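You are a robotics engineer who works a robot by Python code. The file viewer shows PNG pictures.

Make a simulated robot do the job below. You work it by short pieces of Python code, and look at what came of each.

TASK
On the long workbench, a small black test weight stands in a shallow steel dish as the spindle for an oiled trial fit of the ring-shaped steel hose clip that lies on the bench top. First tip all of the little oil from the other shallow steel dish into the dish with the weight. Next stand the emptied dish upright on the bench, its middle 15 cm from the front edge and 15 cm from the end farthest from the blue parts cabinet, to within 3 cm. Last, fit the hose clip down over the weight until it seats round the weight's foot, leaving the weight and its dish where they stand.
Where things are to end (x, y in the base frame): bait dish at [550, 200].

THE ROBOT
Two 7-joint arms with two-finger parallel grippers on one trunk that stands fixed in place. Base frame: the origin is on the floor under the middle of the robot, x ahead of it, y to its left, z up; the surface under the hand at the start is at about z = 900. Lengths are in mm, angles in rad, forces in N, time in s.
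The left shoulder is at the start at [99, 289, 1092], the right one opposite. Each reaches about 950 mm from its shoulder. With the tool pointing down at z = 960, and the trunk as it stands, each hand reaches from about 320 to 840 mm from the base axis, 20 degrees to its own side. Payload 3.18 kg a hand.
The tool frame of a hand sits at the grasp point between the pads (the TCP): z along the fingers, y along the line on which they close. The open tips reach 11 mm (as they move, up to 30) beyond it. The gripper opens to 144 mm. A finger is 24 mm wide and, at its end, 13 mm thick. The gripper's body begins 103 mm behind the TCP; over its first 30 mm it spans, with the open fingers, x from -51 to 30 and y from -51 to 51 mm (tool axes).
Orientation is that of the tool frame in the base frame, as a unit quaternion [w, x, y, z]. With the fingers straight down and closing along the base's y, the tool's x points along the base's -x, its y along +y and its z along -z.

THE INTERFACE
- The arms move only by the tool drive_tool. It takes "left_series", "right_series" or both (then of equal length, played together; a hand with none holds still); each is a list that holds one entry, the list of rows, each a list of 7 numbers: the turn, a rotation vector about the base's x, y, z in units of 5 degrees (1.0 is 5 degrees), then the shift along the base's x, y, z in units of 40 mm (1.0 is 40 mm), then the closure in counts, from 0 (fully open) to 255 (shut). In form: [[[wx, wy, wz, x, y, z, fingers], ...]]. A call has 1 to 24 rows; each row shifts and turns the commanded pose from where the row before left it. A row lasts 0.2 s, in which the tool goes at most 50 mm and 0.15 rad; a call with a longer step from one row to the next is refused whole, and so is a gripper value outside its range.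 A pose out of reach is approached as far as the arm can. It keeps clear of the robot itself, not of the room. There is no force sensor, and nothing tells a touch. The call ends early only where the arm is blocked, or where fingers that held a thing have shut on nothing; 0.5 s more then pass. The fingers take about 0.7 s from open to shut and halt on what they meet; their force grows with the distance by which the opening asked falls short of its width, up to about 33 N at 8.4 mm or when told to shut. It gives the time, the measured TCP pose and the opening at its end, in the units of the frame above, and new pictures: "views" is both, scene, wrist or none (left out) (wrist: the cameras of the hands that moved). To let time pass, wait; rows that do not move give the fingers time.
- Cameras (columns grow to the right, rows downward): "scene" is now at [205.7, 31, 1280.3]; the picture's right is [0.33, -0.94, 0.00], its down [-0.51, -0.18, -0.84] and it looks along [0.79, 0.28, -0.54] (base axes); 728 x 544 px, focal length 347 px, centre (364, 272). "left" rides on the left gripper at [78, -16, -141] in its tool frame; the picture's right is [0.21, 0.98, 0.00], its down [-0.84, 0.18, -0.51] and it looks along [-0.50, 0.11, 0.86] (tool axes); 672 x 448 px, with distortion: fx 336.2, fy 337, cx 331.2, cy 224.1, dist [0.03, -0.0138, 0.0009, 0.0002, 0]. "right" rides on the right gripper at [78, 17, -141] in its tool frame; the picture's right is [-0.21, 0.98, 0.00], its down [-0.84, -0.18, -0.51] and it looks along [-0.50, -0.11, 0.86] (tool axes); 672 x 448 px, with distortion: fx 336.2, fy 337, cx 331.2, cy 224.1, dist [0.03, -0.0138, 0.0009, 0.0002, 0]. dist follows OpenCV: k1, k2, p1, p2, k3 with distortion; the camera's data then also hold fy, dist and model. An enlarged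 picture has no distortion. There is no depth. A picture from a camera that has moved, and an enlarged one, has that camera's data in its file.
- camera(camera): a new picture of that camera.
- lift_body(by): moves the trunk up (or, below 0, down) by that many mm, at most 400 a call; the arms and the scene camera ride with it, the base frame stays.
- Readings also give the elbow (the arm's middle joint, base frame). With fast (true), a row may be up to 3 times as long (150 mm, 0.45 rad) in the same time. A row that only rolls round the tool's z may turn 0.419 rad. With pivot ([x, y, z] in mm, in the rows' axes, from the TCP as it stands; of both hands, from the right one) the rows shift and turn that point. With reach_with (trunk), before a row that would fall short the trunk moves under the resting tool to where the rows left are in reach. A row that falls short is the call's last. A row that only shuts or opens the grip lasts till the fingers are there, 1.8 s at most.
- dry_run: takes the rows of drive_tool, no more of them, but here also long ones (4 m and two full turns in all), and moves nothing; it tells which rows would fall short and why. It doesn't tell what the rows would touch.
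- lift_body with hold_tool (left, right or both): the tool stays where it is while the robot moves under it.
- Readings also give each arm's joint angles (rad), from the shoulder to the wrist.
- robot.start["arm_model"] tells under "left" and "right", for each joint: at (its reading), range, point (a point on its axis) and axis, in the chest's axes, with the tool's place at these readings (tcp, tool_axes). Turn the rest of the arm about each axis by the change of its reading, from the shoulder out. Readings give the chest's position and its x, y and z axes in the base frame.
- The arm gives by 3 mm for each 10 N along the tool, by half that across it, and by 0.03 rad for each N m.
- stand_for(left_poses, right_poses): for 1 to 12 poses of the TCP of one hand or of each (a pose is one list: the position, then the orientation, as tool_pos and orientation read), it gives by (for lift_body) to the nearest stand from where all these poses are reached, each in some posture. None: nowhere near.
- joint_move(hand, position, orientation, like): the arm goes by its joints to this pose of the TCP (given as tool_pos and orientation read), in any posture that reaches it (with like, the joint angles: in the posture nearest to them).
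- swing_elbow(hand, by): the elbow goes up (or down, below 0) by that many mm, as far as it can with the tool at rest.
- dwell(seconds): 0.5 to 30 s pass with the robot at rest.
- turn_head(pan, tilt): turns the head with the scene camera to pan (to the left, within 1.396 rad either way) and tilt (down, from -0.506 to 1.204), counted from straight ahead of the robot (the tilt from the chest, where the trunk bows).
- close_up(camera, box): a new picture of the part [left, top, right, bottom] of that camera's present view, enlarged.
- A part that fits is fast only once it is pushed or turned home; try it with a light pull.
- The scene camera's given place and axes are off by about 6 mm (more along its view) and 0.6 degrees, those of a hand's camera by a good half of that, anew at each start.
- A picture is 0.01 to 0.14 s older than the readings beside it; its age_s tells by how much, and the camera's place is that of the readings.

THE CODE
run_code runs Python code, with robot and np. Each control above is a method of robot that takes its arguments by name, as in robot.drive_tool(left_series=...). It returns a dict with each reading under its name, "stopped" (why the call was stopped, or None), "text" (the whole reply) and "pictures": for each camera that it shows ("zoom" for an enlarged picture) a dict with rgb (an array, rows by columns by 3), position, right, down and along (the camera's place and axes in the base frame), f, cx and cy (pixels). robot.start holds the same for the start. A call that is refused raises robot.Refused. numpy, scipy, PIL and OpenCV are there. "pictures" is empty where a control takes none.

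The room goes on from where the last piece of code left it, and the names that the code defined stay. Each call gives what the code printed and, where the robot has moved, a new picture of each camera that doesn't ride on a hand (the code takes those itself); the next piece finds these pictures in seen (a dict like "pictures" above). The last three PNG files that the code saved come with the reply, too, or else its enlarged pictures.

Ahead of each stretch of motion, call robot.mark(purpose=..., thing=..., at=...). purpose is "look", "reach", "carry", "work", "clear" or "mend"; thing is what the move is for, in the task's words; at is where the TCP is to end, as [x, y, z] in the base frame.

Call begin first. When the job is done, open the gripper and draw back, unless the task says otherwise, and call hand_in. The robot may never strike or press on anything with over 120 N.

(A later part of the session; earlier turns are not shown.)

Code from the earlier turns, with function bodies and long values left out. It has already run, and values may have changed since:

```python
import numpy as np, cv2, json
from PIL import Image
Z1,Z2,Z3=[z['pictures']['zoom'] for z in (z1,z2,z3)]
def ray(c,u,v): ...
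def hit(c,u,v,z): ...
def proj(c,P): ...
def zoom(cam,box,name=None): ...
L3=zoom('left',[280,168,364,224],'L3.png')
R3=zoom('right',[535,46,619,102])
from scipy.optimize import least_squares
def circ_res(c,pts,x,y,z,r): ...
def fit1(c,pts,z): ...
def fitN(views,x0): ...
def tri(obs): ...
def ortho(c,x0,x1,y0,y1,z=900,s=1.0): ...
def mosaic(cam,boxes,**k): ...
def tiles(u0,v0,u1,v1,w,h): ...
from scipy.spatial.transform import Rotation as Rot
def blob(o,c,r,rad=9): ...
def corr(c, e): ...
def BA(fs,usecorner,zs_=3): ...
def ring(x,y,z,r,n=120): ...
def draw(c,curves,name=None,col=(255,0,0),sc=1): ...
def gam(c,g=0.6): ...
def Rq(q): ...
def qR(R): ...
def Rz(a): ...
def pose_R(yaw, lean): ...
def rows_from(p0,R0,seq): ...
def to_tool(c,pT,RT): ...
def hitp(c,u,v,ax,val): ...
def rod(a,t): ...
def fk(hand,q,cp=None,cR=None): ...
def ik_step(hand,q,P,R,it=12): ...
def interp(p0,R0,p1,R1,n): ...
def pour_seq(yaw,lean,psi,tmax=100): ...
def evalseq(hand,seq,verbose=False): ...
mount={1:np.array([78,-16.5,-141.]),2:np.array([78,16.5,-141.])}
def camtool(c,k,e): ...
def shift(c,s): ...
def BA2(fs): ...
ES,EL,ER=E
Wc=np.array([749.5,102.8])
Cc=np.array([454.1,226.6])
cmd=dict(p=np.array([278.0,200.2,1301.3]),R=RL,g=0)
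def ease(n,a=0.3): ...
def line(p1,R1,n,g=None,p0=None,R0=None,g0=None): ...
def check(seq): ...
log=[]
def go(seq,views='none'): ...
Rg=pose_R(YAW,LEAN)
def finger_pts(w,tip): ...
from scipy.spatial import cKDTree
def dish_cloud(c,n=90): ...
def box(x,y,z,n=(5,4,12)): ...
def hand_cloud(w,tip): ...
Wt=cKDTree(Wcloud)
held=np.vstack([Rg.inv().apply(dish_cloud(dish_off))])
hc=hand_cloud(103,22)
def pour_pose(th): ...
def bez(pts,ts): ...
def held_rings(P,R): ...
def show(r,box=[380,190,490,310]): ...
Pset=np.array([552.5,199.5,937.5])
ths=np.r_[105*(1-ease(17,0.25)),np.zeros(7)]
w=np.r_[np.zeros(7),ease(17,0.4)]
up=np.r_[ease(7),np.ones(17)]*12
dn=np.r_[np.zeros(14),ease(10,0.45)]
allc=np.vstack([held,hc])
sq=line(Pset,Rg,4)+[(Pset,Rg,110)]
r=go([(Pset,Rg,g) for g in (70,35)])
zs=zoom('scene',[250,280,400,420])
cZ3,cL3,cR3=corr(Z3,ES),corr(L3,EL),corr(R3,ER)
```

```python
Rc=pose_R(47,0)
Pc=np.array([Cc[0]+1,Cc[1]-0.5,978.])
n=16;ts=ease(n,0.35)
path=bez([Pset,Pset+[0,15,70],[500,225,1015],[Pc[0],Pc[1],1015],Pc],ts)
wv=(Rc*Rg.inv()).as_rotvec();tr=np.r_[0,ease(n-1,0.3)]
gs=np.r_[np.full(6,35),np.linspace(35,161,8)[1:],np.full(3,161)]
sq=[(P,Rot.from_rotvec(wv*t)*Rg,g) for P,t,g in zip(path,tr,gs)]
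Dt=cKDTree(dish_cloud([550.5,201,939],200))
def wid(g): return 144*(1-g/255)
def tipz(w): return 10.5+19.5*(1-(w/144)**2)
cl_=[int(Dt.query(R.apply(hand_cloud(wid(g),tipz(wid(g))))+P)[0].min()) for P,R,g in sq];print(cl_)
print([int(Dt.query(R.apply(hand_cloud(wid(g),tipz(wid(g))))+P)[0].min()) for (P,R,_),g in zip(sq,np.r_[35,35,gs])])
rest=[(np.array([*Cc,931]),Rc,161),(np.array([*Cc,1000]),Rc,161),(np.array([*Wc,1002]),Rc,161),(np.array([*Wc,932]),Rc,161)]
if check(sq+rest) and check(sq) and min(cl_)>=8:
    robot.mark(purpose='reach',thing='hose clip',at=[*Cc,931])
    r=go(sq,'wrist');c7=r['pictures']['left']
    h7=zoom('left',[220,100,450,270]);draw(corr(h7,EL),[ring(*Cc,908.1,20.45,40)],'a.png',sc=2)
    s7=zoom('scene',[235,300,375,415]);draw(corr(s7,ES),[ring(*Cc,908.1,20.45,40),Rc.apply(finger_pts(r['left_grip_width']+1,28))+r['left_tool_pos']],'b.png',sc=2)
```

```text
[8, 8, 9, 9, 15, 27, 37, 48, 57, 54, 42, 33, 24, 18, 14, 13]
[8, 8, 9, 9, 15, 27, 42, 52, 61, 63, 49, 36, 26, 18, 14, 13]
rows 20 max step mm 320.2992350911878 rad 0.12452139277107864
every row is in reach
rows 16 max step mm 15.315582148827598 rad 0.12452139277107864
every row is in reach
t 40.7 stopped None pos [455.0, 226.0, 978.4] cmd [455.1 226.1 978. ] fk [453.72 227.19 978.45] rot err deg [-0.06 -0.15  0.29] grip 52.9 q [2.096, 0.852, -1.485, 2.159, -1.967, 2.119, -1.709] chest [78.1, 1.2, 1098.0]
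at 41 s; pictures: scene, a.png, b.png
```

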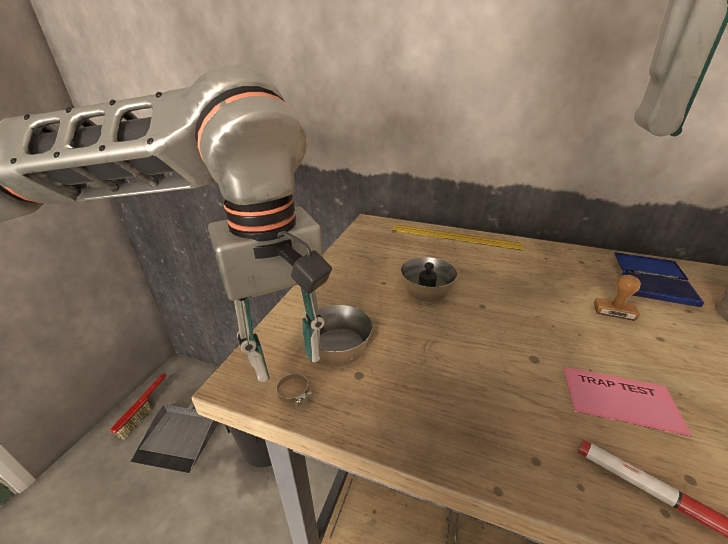

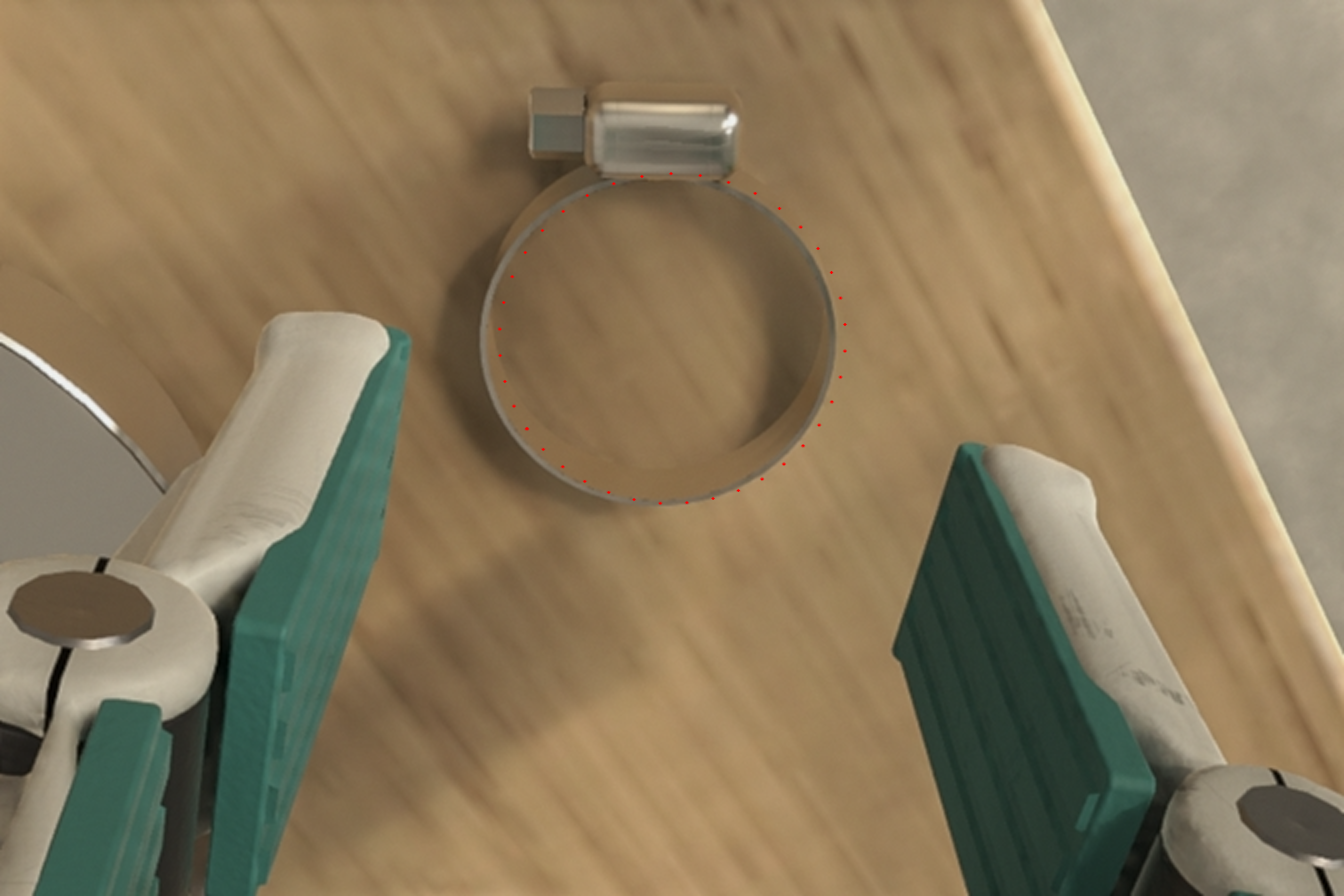

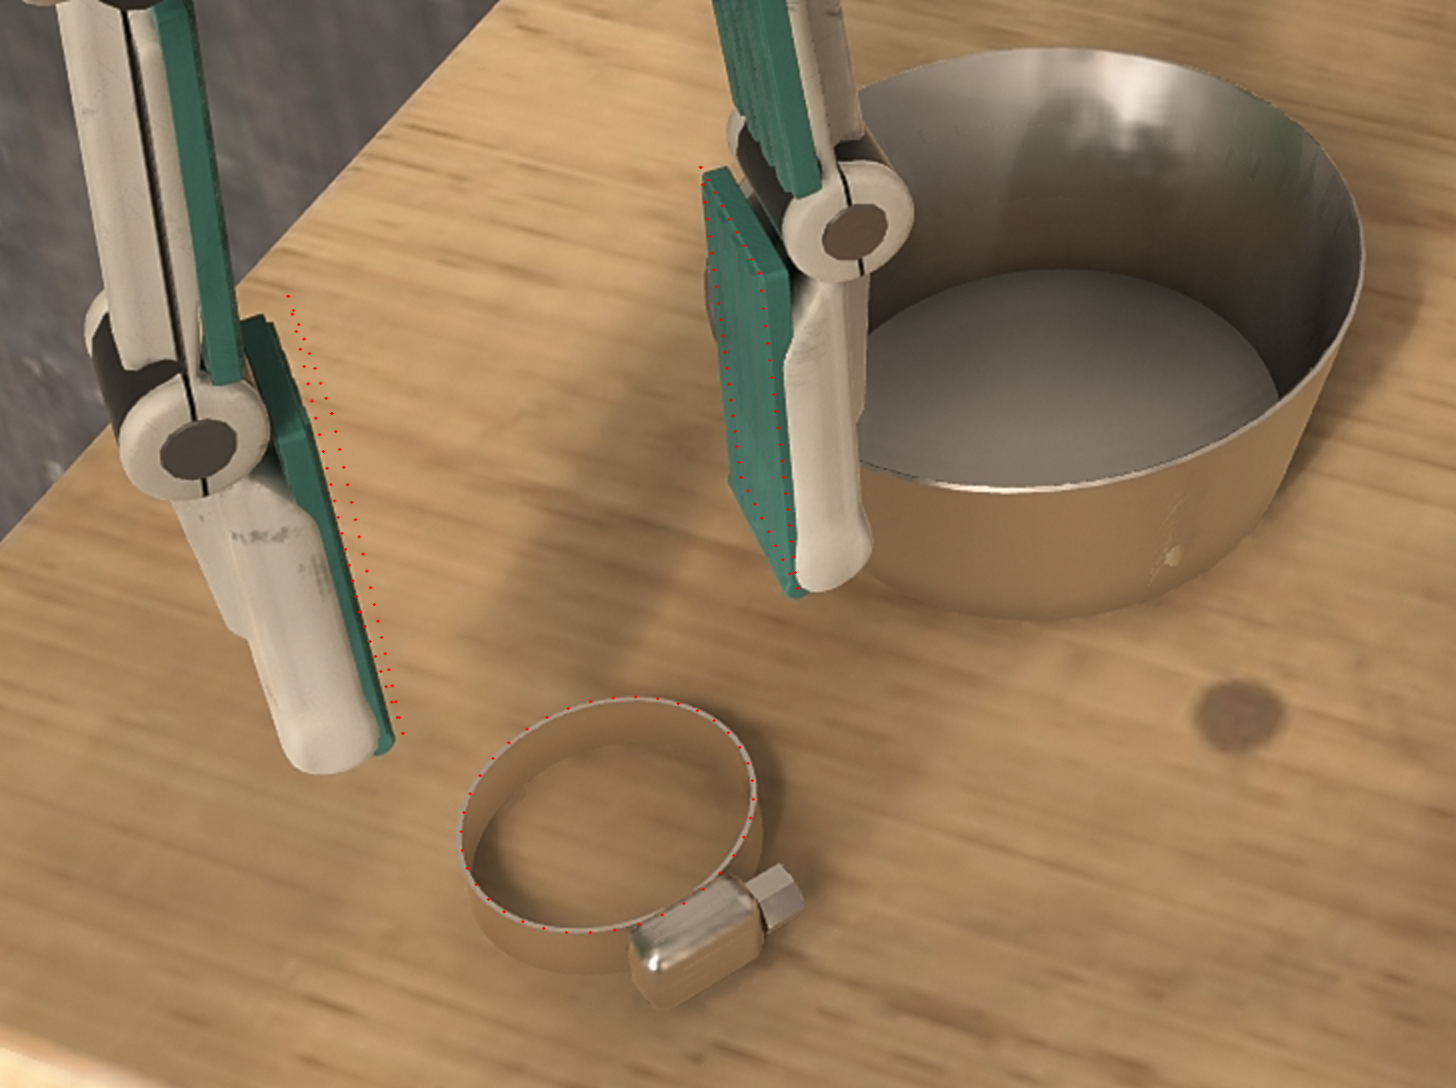

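```python
def h2(P): return (np.array(P,float)+0.5)/2-0.5
rp_h=h2([(484,335),(500,268),(545,213),(600,184),(760,198),(810,258),(833,335),(815,420),(750,482),(660,503),(570,478),(505,415)])
rp_s=h2([(460,835),(478,778),(530,728),(600,700),(670,701),(730,733),(756,790),(740,850),(620,927),(560,931),(495,906),(468,872)])
tip_h=h2([(410,335),(379,558),(962,446),(893,652),(287,630),(1112,778)]);tip_s=h2([(790,597),(728,484),(395,745),(765,275),(308,428)])
ch=corr(h7,EL);cs=corr(s7,ES)
Rm=Rq(r['left_orientation']);pT=h7['position']-Rm.apply(mount[1]);print('cam tcp',pT)
def res(q):
    C=q[:3];T=q[3:6];w=q[6];sh=q[7:10];L=q[10];hw=q[11]
    X=T+Rm.apply([[hw,-w,0],[-hw,-w,0],[hw,w,0],[-hw,w,0],[hw,-w,-L],[hw,w,-L]])
    c2_=shift(cs,sh)
    return np.r_[np.array(circ_res(ch,rp_h,*C,q[12]))/0.15,np.array(circ_res(c2_,rp_s,*C,q[12]))/0.2,((proj(ch,X)-tip_h)/2).ravel(),((proj(c2_,X[[0,1,2,4,5]])-tip_s)/2).ravel(),sh/2,(q[12]-20.45)/0.1]
s=least_squares(res,[*Cc,908,455,226,949,27,0,0,0,57,11.5,20.45]);print(s.x,2*s.cost)
print('clip top centre - tip centre',s.x[:3]-s.x[3:6],'tip in tool',Rm.inv().apply(s.x[3:6]-pT))
print('band bottom',fit1(ch,h2([(560,440),(610,463),(660,469),(720,459),(780,422)]),s.x[2]-9))
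```

```text
cam tcp [455.16 226.36 979.04]
[455.04 225.42 909.49 455.39 226.23 949.86  27.52   1.8   -0.34   0.1
  57.74  12.1   20.47] 94.41860068890135
clip top centre - tip centre [ -0.35  -0.82 -40.38] tip in tool [-0.04 -0.18 29.18]
band bottom (array([454.44, 224.28,  21.16]), np.float64(0.03543080422587365))
at 41 s; pictures: none, as the robot has not moved
```

```python
Gk=cmd['p']+[-0.35,-0.8,-46.0]
r=go(line(Gk,Rc,7)+[(Gk,Rc,161)])
r=go([(Gk,Rc,g) for g in (176,186,197)],'wrist')
h8=zoom('left',[220,100,450,270]);draw(corr(h8,EL),[],'a.png',sc=2)
s8=zoom('scene',[235,320,355,420]);draw(corr(s8,ES),[ring(*Cc,908.1,20.45,40)],'b.png',sc=2);
```

```text
t 42.5 stopped None pos [453.1, 227.0, 932.0] cmd [454.75 225.3  932.  ] fk [453.45 226.85 932.13] rot err deg [-0.21 -0.09  0.29] grip 52.9 q [2.005, 0.867, -1.517, 2.206, -2.023, 2.035, -1.646] chest [78.1, 1.2, 1098.0]
t 43.4 stopped None pos [453.0, 227.0, 931.9] cmd [454.75 225.3  932.  ] fk [452.85 226.75 932.02] rot err deg [-0.21 -0.09  0.29] grip 33.0 q [2.005, 0.867, -1.517, 2.208, -2.023, 2.035, -1.646] chest [78.1, 1.2, 1098.0]
at 43 s; pictures: scene, a.png, b.png
```

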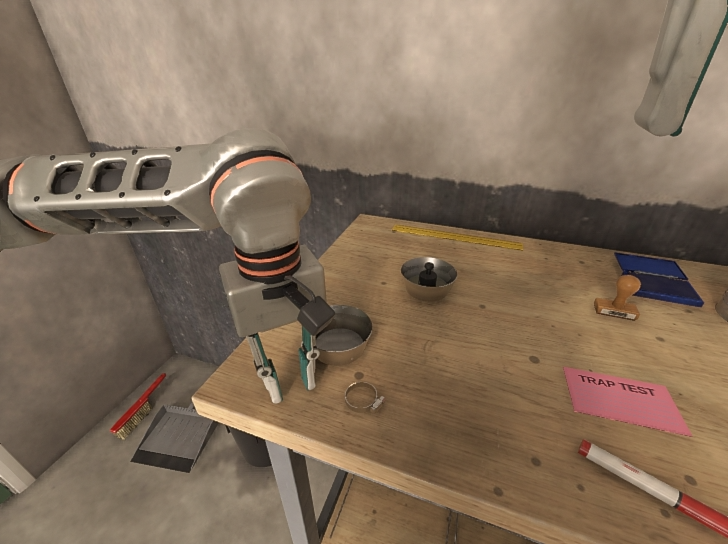

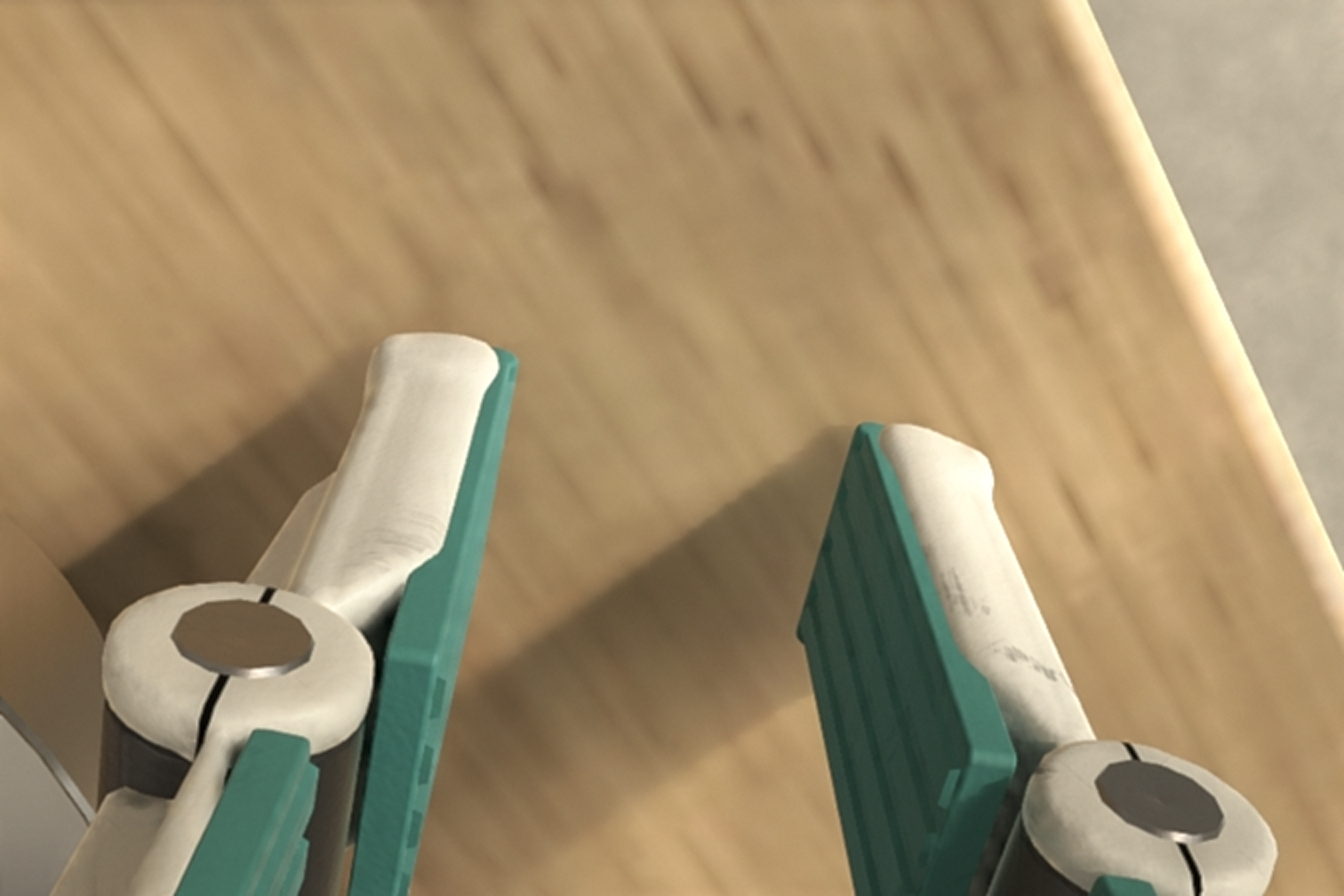

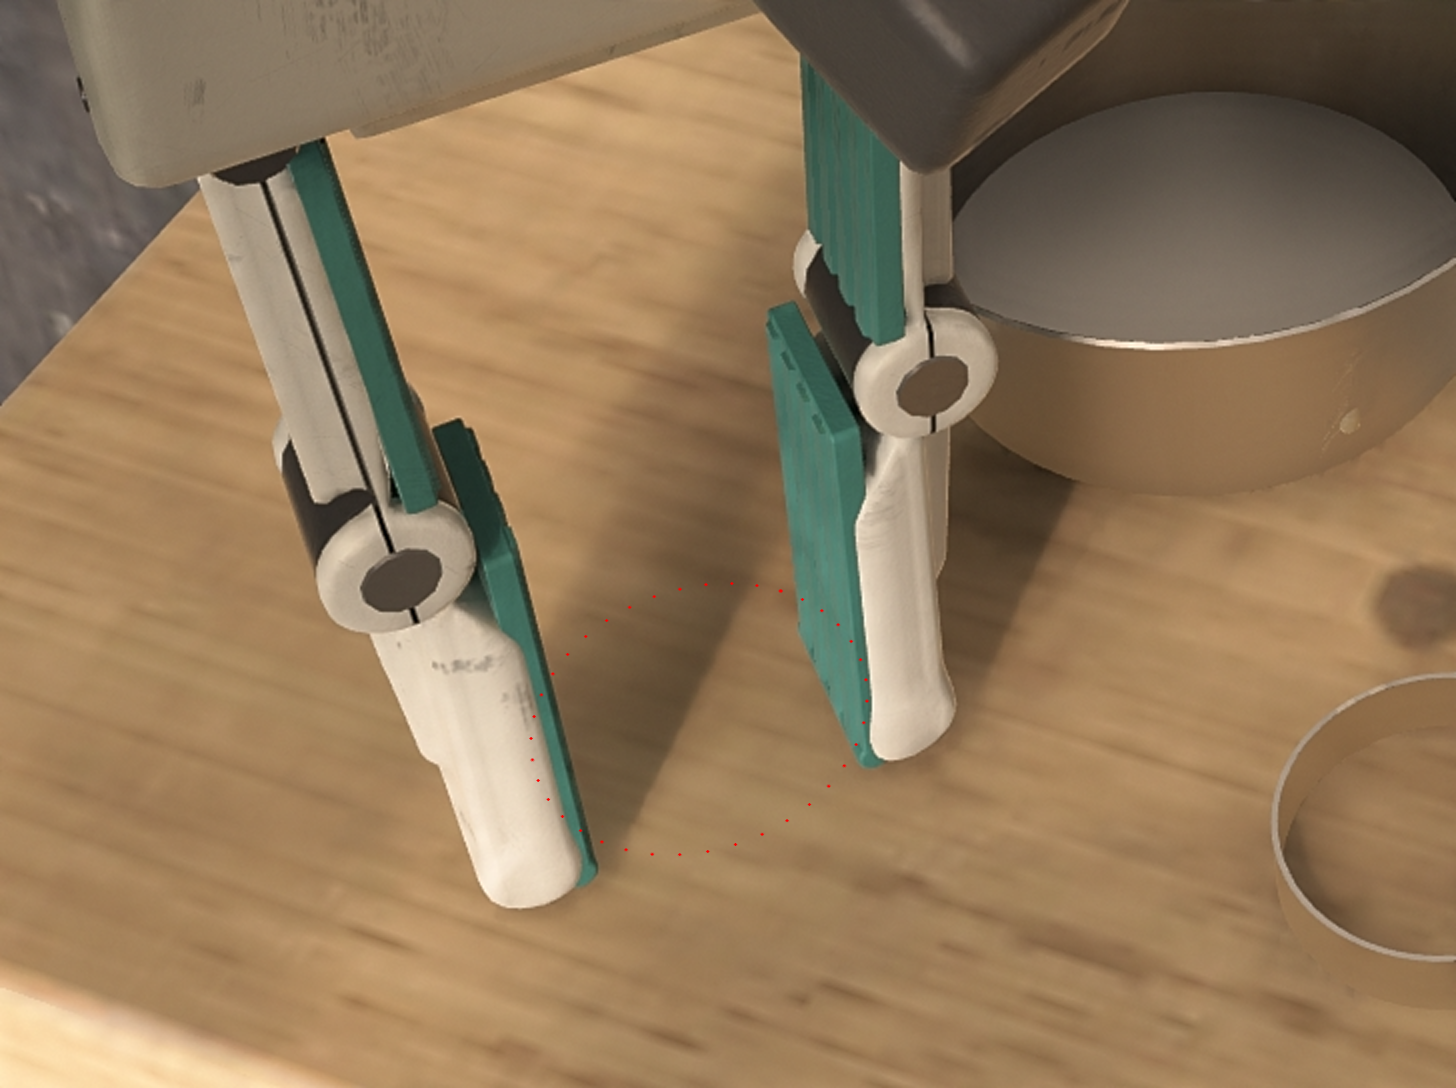

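```python
print(log[-2]['text']);print(log[-1]['text'])
s9=zoom('scene',[325,365,405,425],'a.png')
c9=robot.camera(camera='left')['pictures']['left']
Image.fromarray(np.vstack([log[-1]['pictures']['left']['rgb'],c9['rgb']])).save('b.png')
r9=zoom('right',[470,30,630,137],'c.png')
```

```text
time_s: 42.5
left_tool_pos: [453.1, 227.0, 932.0]
left_orientation: [0.0, -0.401, 0.916, -0.002]
left_grip_width: 52.9
left_joint angles: [2.005, 0.867, -1.517, 2.206, -2.023, 2.035, -1.646]
left_elbow: [355.8, 546.2, 1145.9]
right_tool_pos: [402.2, -117.0, 1267.8]
right_orientation: [0.0, 0.001, 1.0, 0.001]
right_grip_width: 143.6
right_joint angles: [2.77, 0.408, -1.592, 1.522, -1.648, 2.499, -2.845]
right_elbow: [294.5, -402.6, 1377.8]
left joints allow a turn about the tool's z of: [1.396, -5.061]
trunk travel left (down, up): [-176.0, 193.0]
chest position: [78.1, 1.2, 1098.0]
chest axes: [[0.9728, 0.0, -0.2318], [0.0, 1.0, 0.0], [0.2318, 0.0, 0.9728]]
head pan, tilt: [0.337, 0.572]
time_s: 43.4
left_tool_pos: [453.0, 227.0, 931.9]
left_orientation: [0.0, -0.401, 0.916, -0.002]
left_grip_width: 33.0
left_joint angles: [2.005, 0.867, -1.517, 2.208, -2.023, 2.035, -1.646]
left_elbow: [355.8, 546.2, 1145.9]
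right_tool_pos: [402.1, -117.0, 1267.7]
right_orientation: [0.0, 0.001, 1.0, 0.001]
right_grip_width: 143.6
right_joint angles: [2.77, 0.407, -1.592, 1.522, -1.648, 2.499, -2.845]
right_elbow: [294.5, -402.6, 1377.8]
left joints allow a turn about the tool's z of: [1.396, -5.061]
trunk travel left (down, up): [-176.0, 193.0]
chest position: [78.1, 1.2, 1098.0]
chest axes: [[0.9728, 0.0, -0.2317], [0.0, 1.0, 0.0], [0.2317, 0.0, 0.9728]]
head pan, tilt: [0.337, 0.572]
at 43 s; pictures: a.png, b.png, c.png
```

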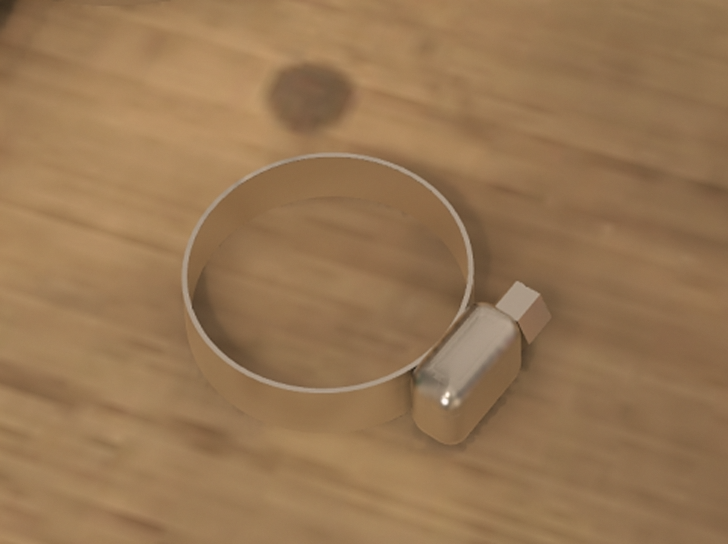

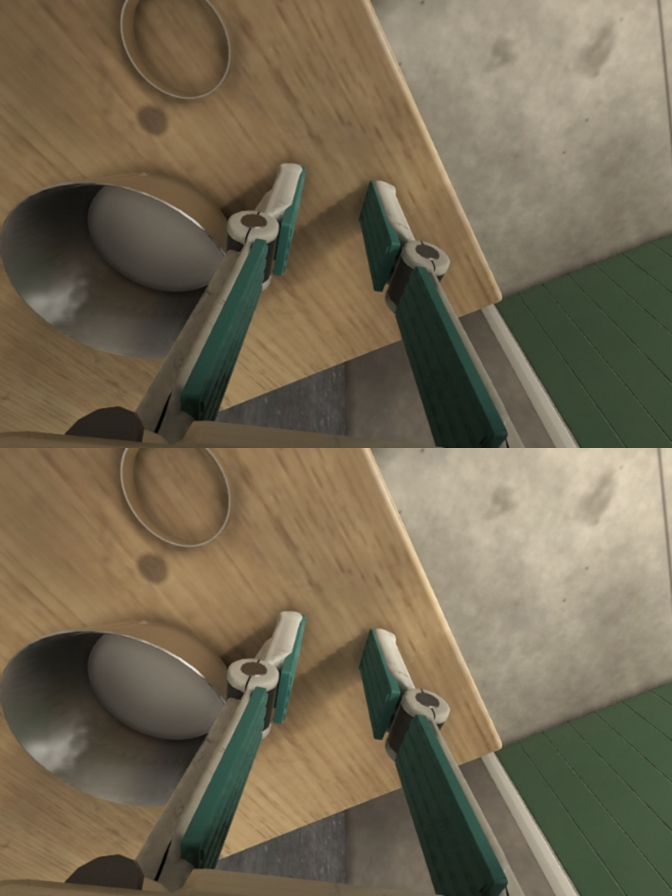

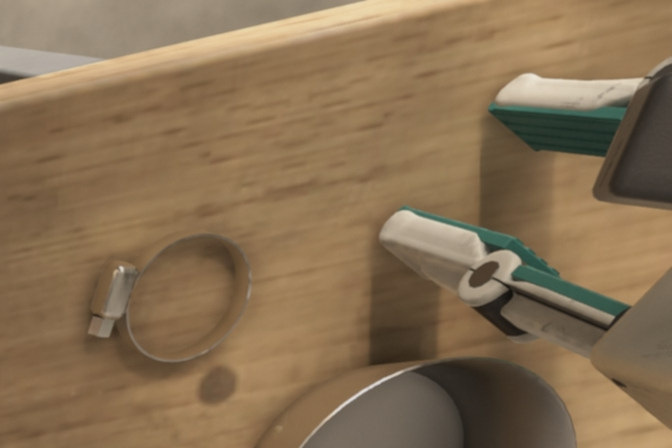

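```python
cs9=corr(s9,ES);cr9=corr(r9,ER)
ps=[(184,278),(200,222),(255,174),(330,154),(400,169),(450,207),(472,270),(390,380),(325,391),(255,377),(203,333)]
pr=[(127,315),(140,274),(175,243),(208,235),(240,250),(251,285),(235,325),(200,355),(168,361),(140,347)]
print(fit1(cs9,ps,908.1),fit1(cr9,pr,908.1),fitN([(cs9,ps),(cr9,pr)],[479,146,908,20.4]))
C2=fit1(cs9,ps,908.1)[0][:2]
for nm,uv in (('housing',(466,347)),('screw end',(532,290))):
    v=hit(cs9,*uv,907.5)[:2]-C2;print(nm,v,np.degrees(np.arctan2(v[1],v[0])))
cs8=corr(s8,ES);ch8=corr(h8,EL)
print('R +x',tri([(cs8,*h2((862,766))),(ch8,*h2((518,355))),(cr9,405,207)]))
print('L +x',tri([(cs8,*h2((597,874))),(ch8,*h2((860,425))),(cr9,488,109)]))
print('L -x',tri([(ch8,*h2((797,632))),(cr9,537,151)]))
print('R -x',tri([(cs8,*h2((799,632))),(ch8,*h2((477,570)))]))
zoom('scene',[262,375,322,410],'a.png');zoom('right',[552,38,612,100],'b.png');zoom('left',[265,150,410,230],'c.png');
```

```text
(array([471.77, 134.55,  20.54]), np.float64(0.22503172149946965)) (array([473.06, 133.85,  20.44]), np.float64(0.14891742431858415)) (array([473.98, 135.37, 905.  ,  20.64]), np.float64(0.20967587107402094))
housing [ -5.31 -22.62] -103.21871812041755
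screw end [  6.91 -28.56] -76.39464041832386
R +x (array([458.54, 206.21, 901.47]), [0.8, 1.0, 0.9])
L +x (array([433.56, 228.98, 901.42]), [0.7, 0.6, 0.6])
L -x (array([448.53, 242.16, 907.93]), [0.5, 0.5])
R -x (array([473.27, 222.91, 902.88]), [0.8, 0.8])
at 43 s; pictures: a.png, b.png, c.png
```

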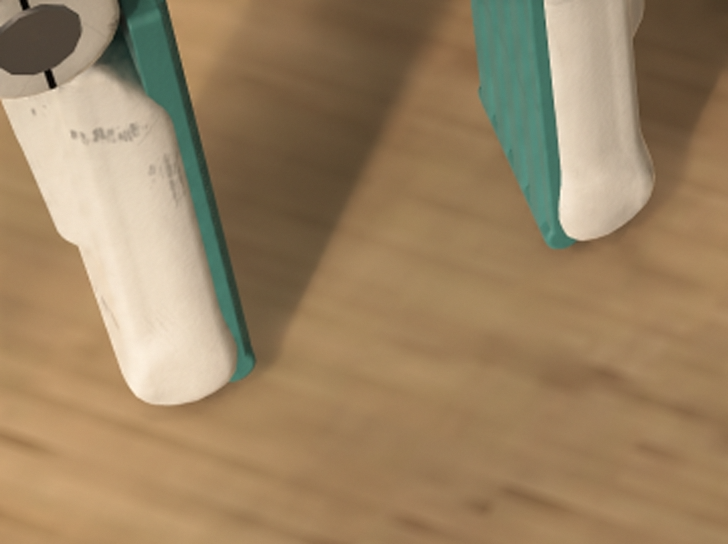

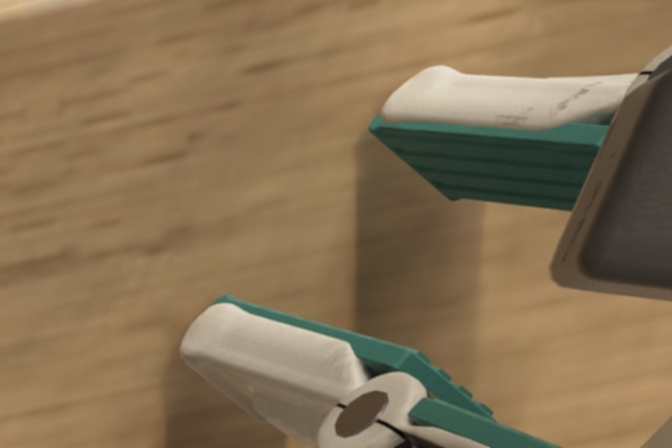

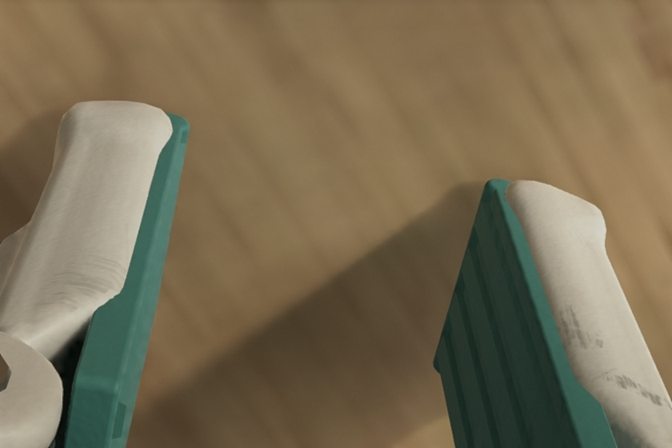

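```python
Rc2=pose_R(74,0)
P0_=cmd['p'].copy();Pc2=np.array([C2[0]+1.2,C2[1]-0.6,952.])
n=12;ts=ease(n,0.35)
path=bez([P0_,P0_+[-8,-5,45],[450,140,985],[Pc2[0],Pc2[1],980],Pc2],ts)
wv=(Rc2*Rc.inv()).as_rotvec()
gs=np.r_[197,197,197,np.linspace(197,161,7)[1:],161,161,161]
sq=[(P,Rot.from_rotvec(wv*t)*Rc,g) for P,t,g in zip(path,ts,gs)]
cl_=[int(Dt.query(R.apply(hand_cloud(wid(g),29.5))+P)[0].min()) for P,R,g in sq+[(Pc2-[0,0,k],Rc2,161) for k in (7,14,21)]];print(cl_)
rest=[(Pc2-[0,0,21],Rc2,161),(Pc2+[0,0,40],Rc2,161),(np.array([*Wc,1002]),Rc2,161),(np.array([*Wc,932]),Rc2,161)]
if check(sq+rest) and min(cl_)>=8:
    robot.mark(purpose='mend',thing='hose clip',at=[*C2,931])
    r=go(sq)
    h10=zoom('left',[220,100,450,270]);draw(corr(h10,EL),[ring(*C2,908.1,20.45,40)],'a.png',sc=2)
    s10=zoom('scene',[305,330,425,425]);draw(corr(s10,ES),[ring(*C2,908.1,20.45,40),Rc2.apply(finger_pts(r['left_grip_width']+1,29.2))+r['left_tool_pos']],'b.png',sc=2)
```

```text
[14, 16, 16, 15, 14, 16, 20, 24, 25, 25, 24, 24, 24, 24, 22]
rows 16 max step mm 278.45834461660246 rad 0.06041524333826537
every row is in reach
t 46.2 stopped None pos [472.7, 133.7, 951.6] cmd [472.97 133.95 952.  ] fk [471.79 134.91 952.43] rot err deg [ 0.    0.   -0.01] grip 52.6 q [1.984, 0.581, -1.45, 2.042, -2.049, 2.094, -1.08] chest [78.1, 1.2, 1098.0]
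at 46 s; pictures: scene, a.png, b.png
```

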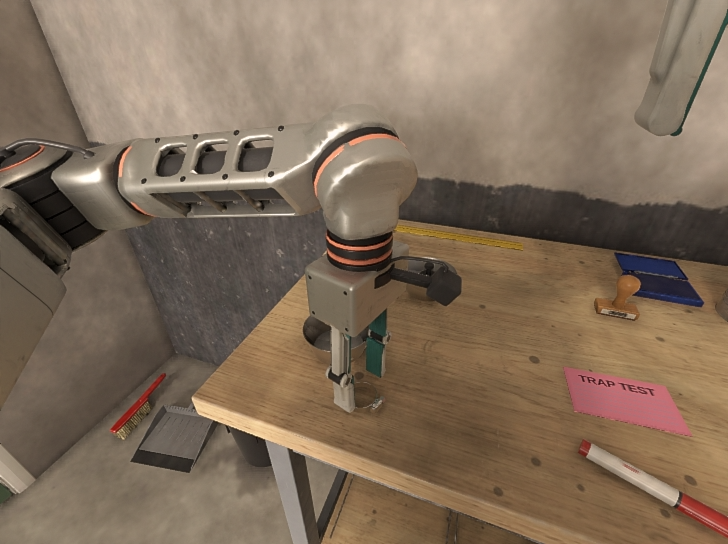

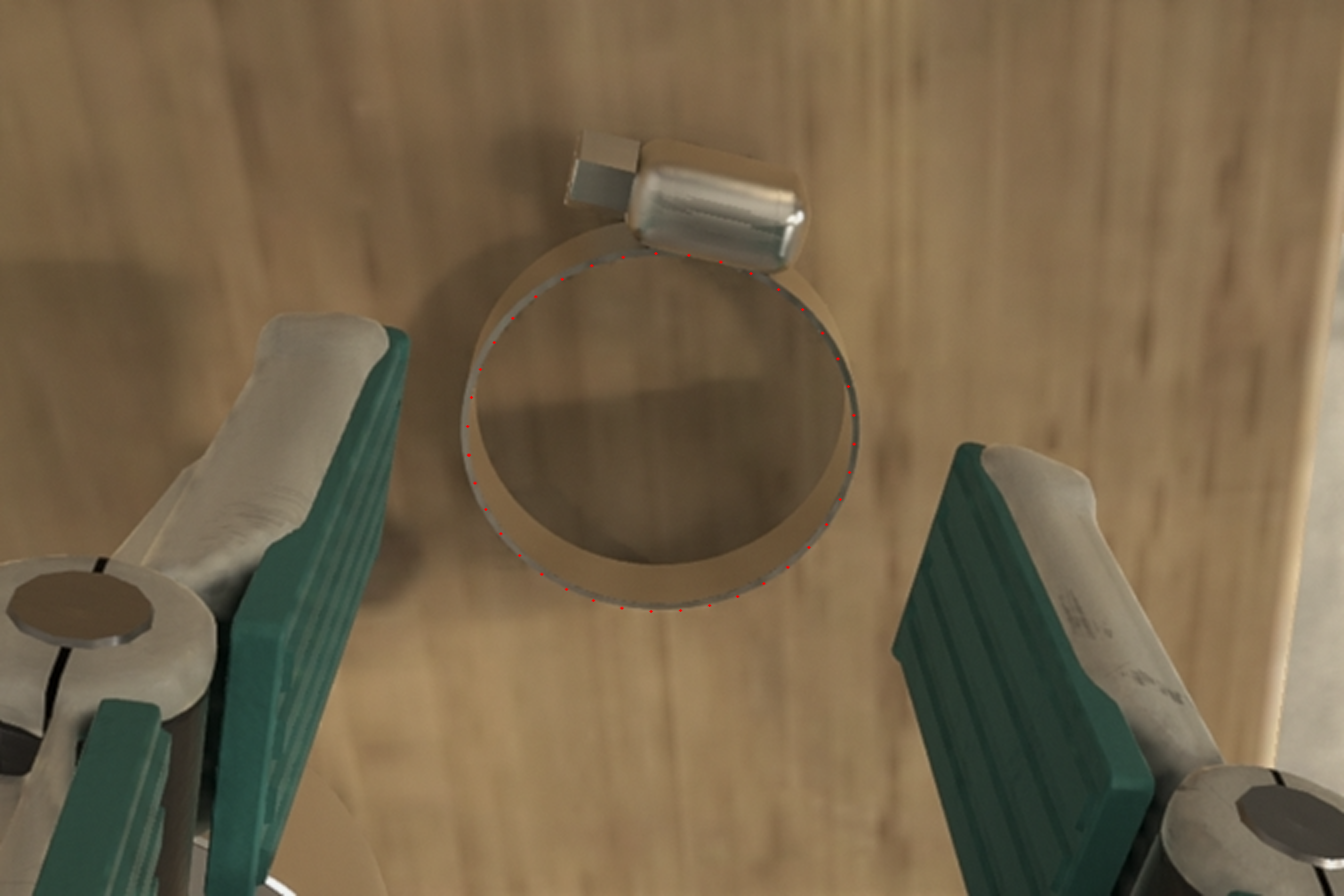

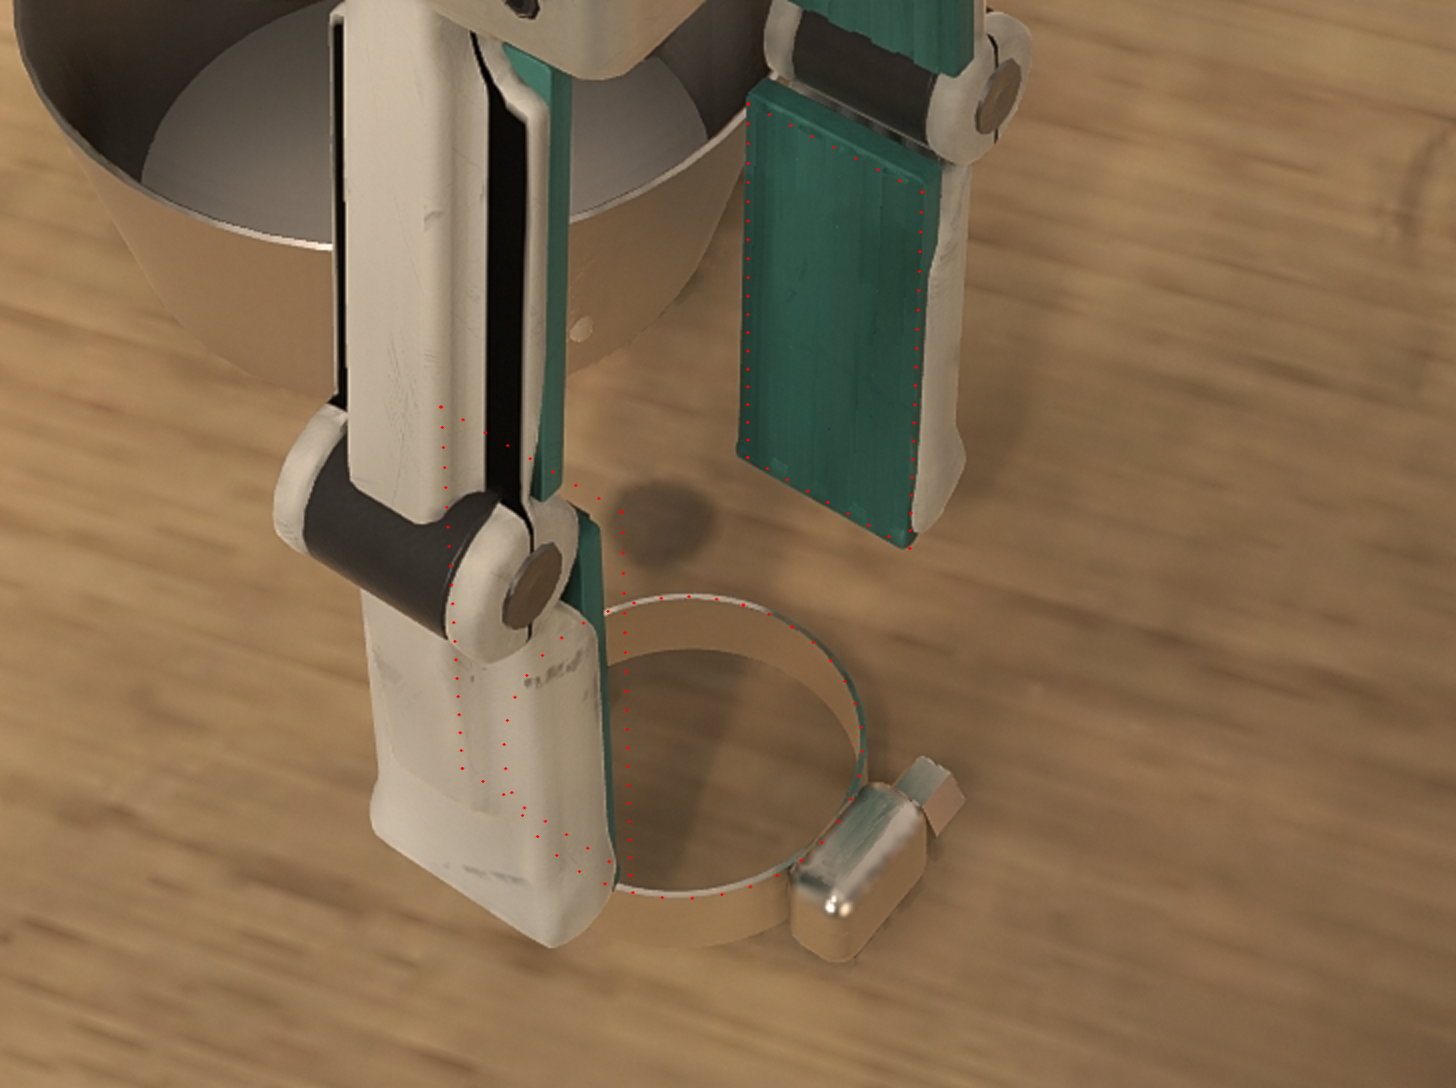

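```python
Gk=cmd['p']+[0.3,-0.2,-21.5]
sq=line(Gk,Rc2,5)+[(Gk,Rc2,167),(Gk,Rc2,174),(Gk,Rc2,174)]
r=go(sq)
h11=zoom('left',[220,100,450,270]);draw(corr(h11,EL),[],'a.png',sc=2)
s11=zoom('scene',[305,330,425,425]);draw(corr(s11,ES),[ring(*C2,908.1,20.45,40)],'b.png',sc=2);
```

```text
t 48.2 stopped None pos [472.9, 132.7, 931.5] cmd [473.27 133.75 930.5 ] fk [472.   134.74 930.61] rot err deg [0.   0.   0.06] grip 46.1 q [1.946, 0.583, -1.47, 2.056, -2.075, 2.063, -1.056] chest [78.0, 1.2, 1098.0]
at 48 s; pictures: scene, a.png, b.png
```

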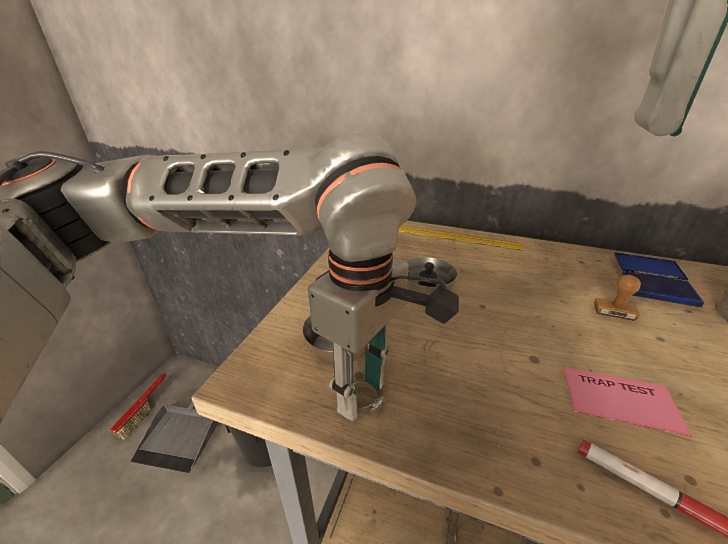

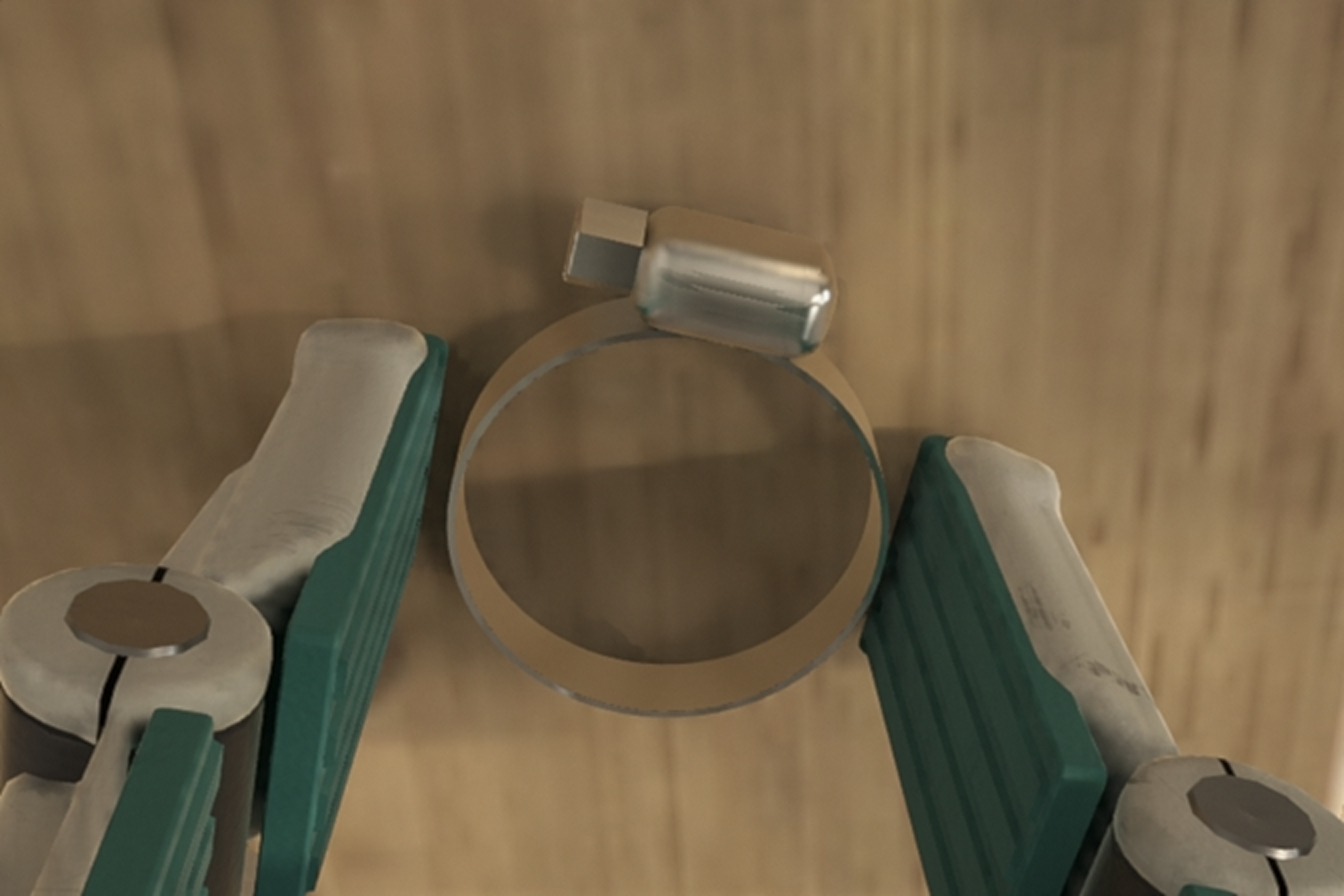

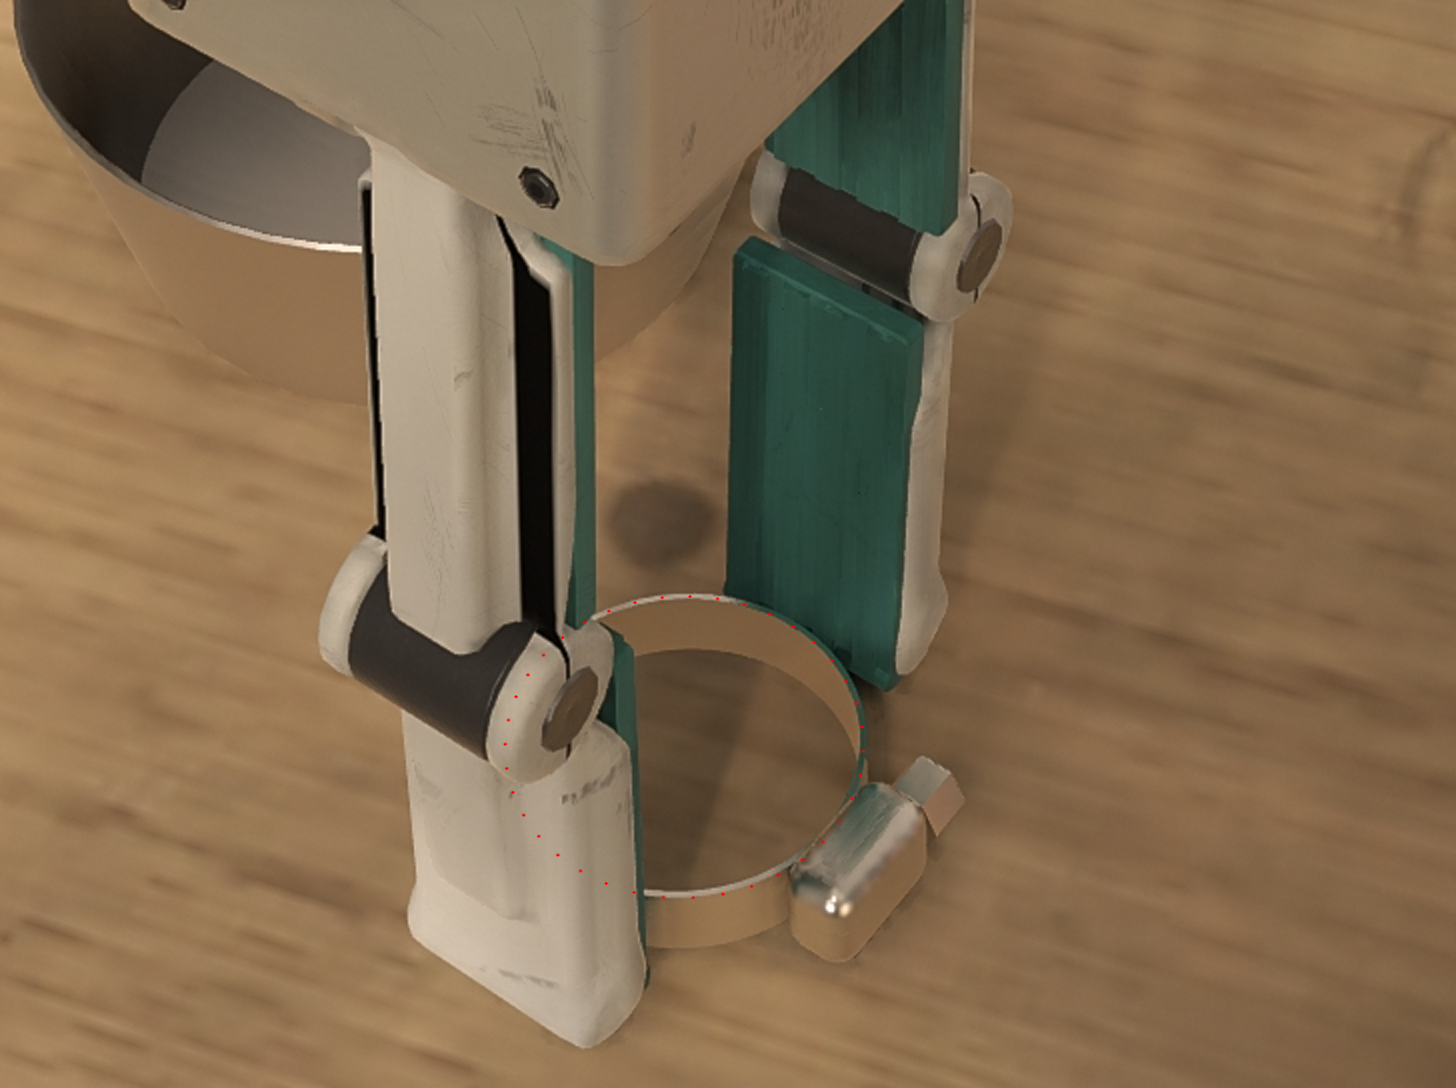

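```python
r=go([(Gk,Rc2,g) for g in (180,180,186,186)])
h12=zoom('left',[220,100,450,270]);draw(corr(h12,EL),[],'a.png',sc=2)
s12=zoom('scene',[305,330,425,425]);draw(corr(s12,ES),[ring(*C2,908.1,20.45,40)],'b.png',sc=2);
```

```text
t 49.2 stopped None pos [472.9, 132.7, 931.6] cmd [473.27 133.75 930.5 ] fk [472.1  134.74 930.61] rot err deg [0.   0.   0.06] grip 42.0 q [1.946, 0.583, -1.47, 2.056, -2.075, 2.063, -1.056] chest [78.1, 1.2, 1098.0]
at 49 s; pictures: scene, a.png, b.png
```

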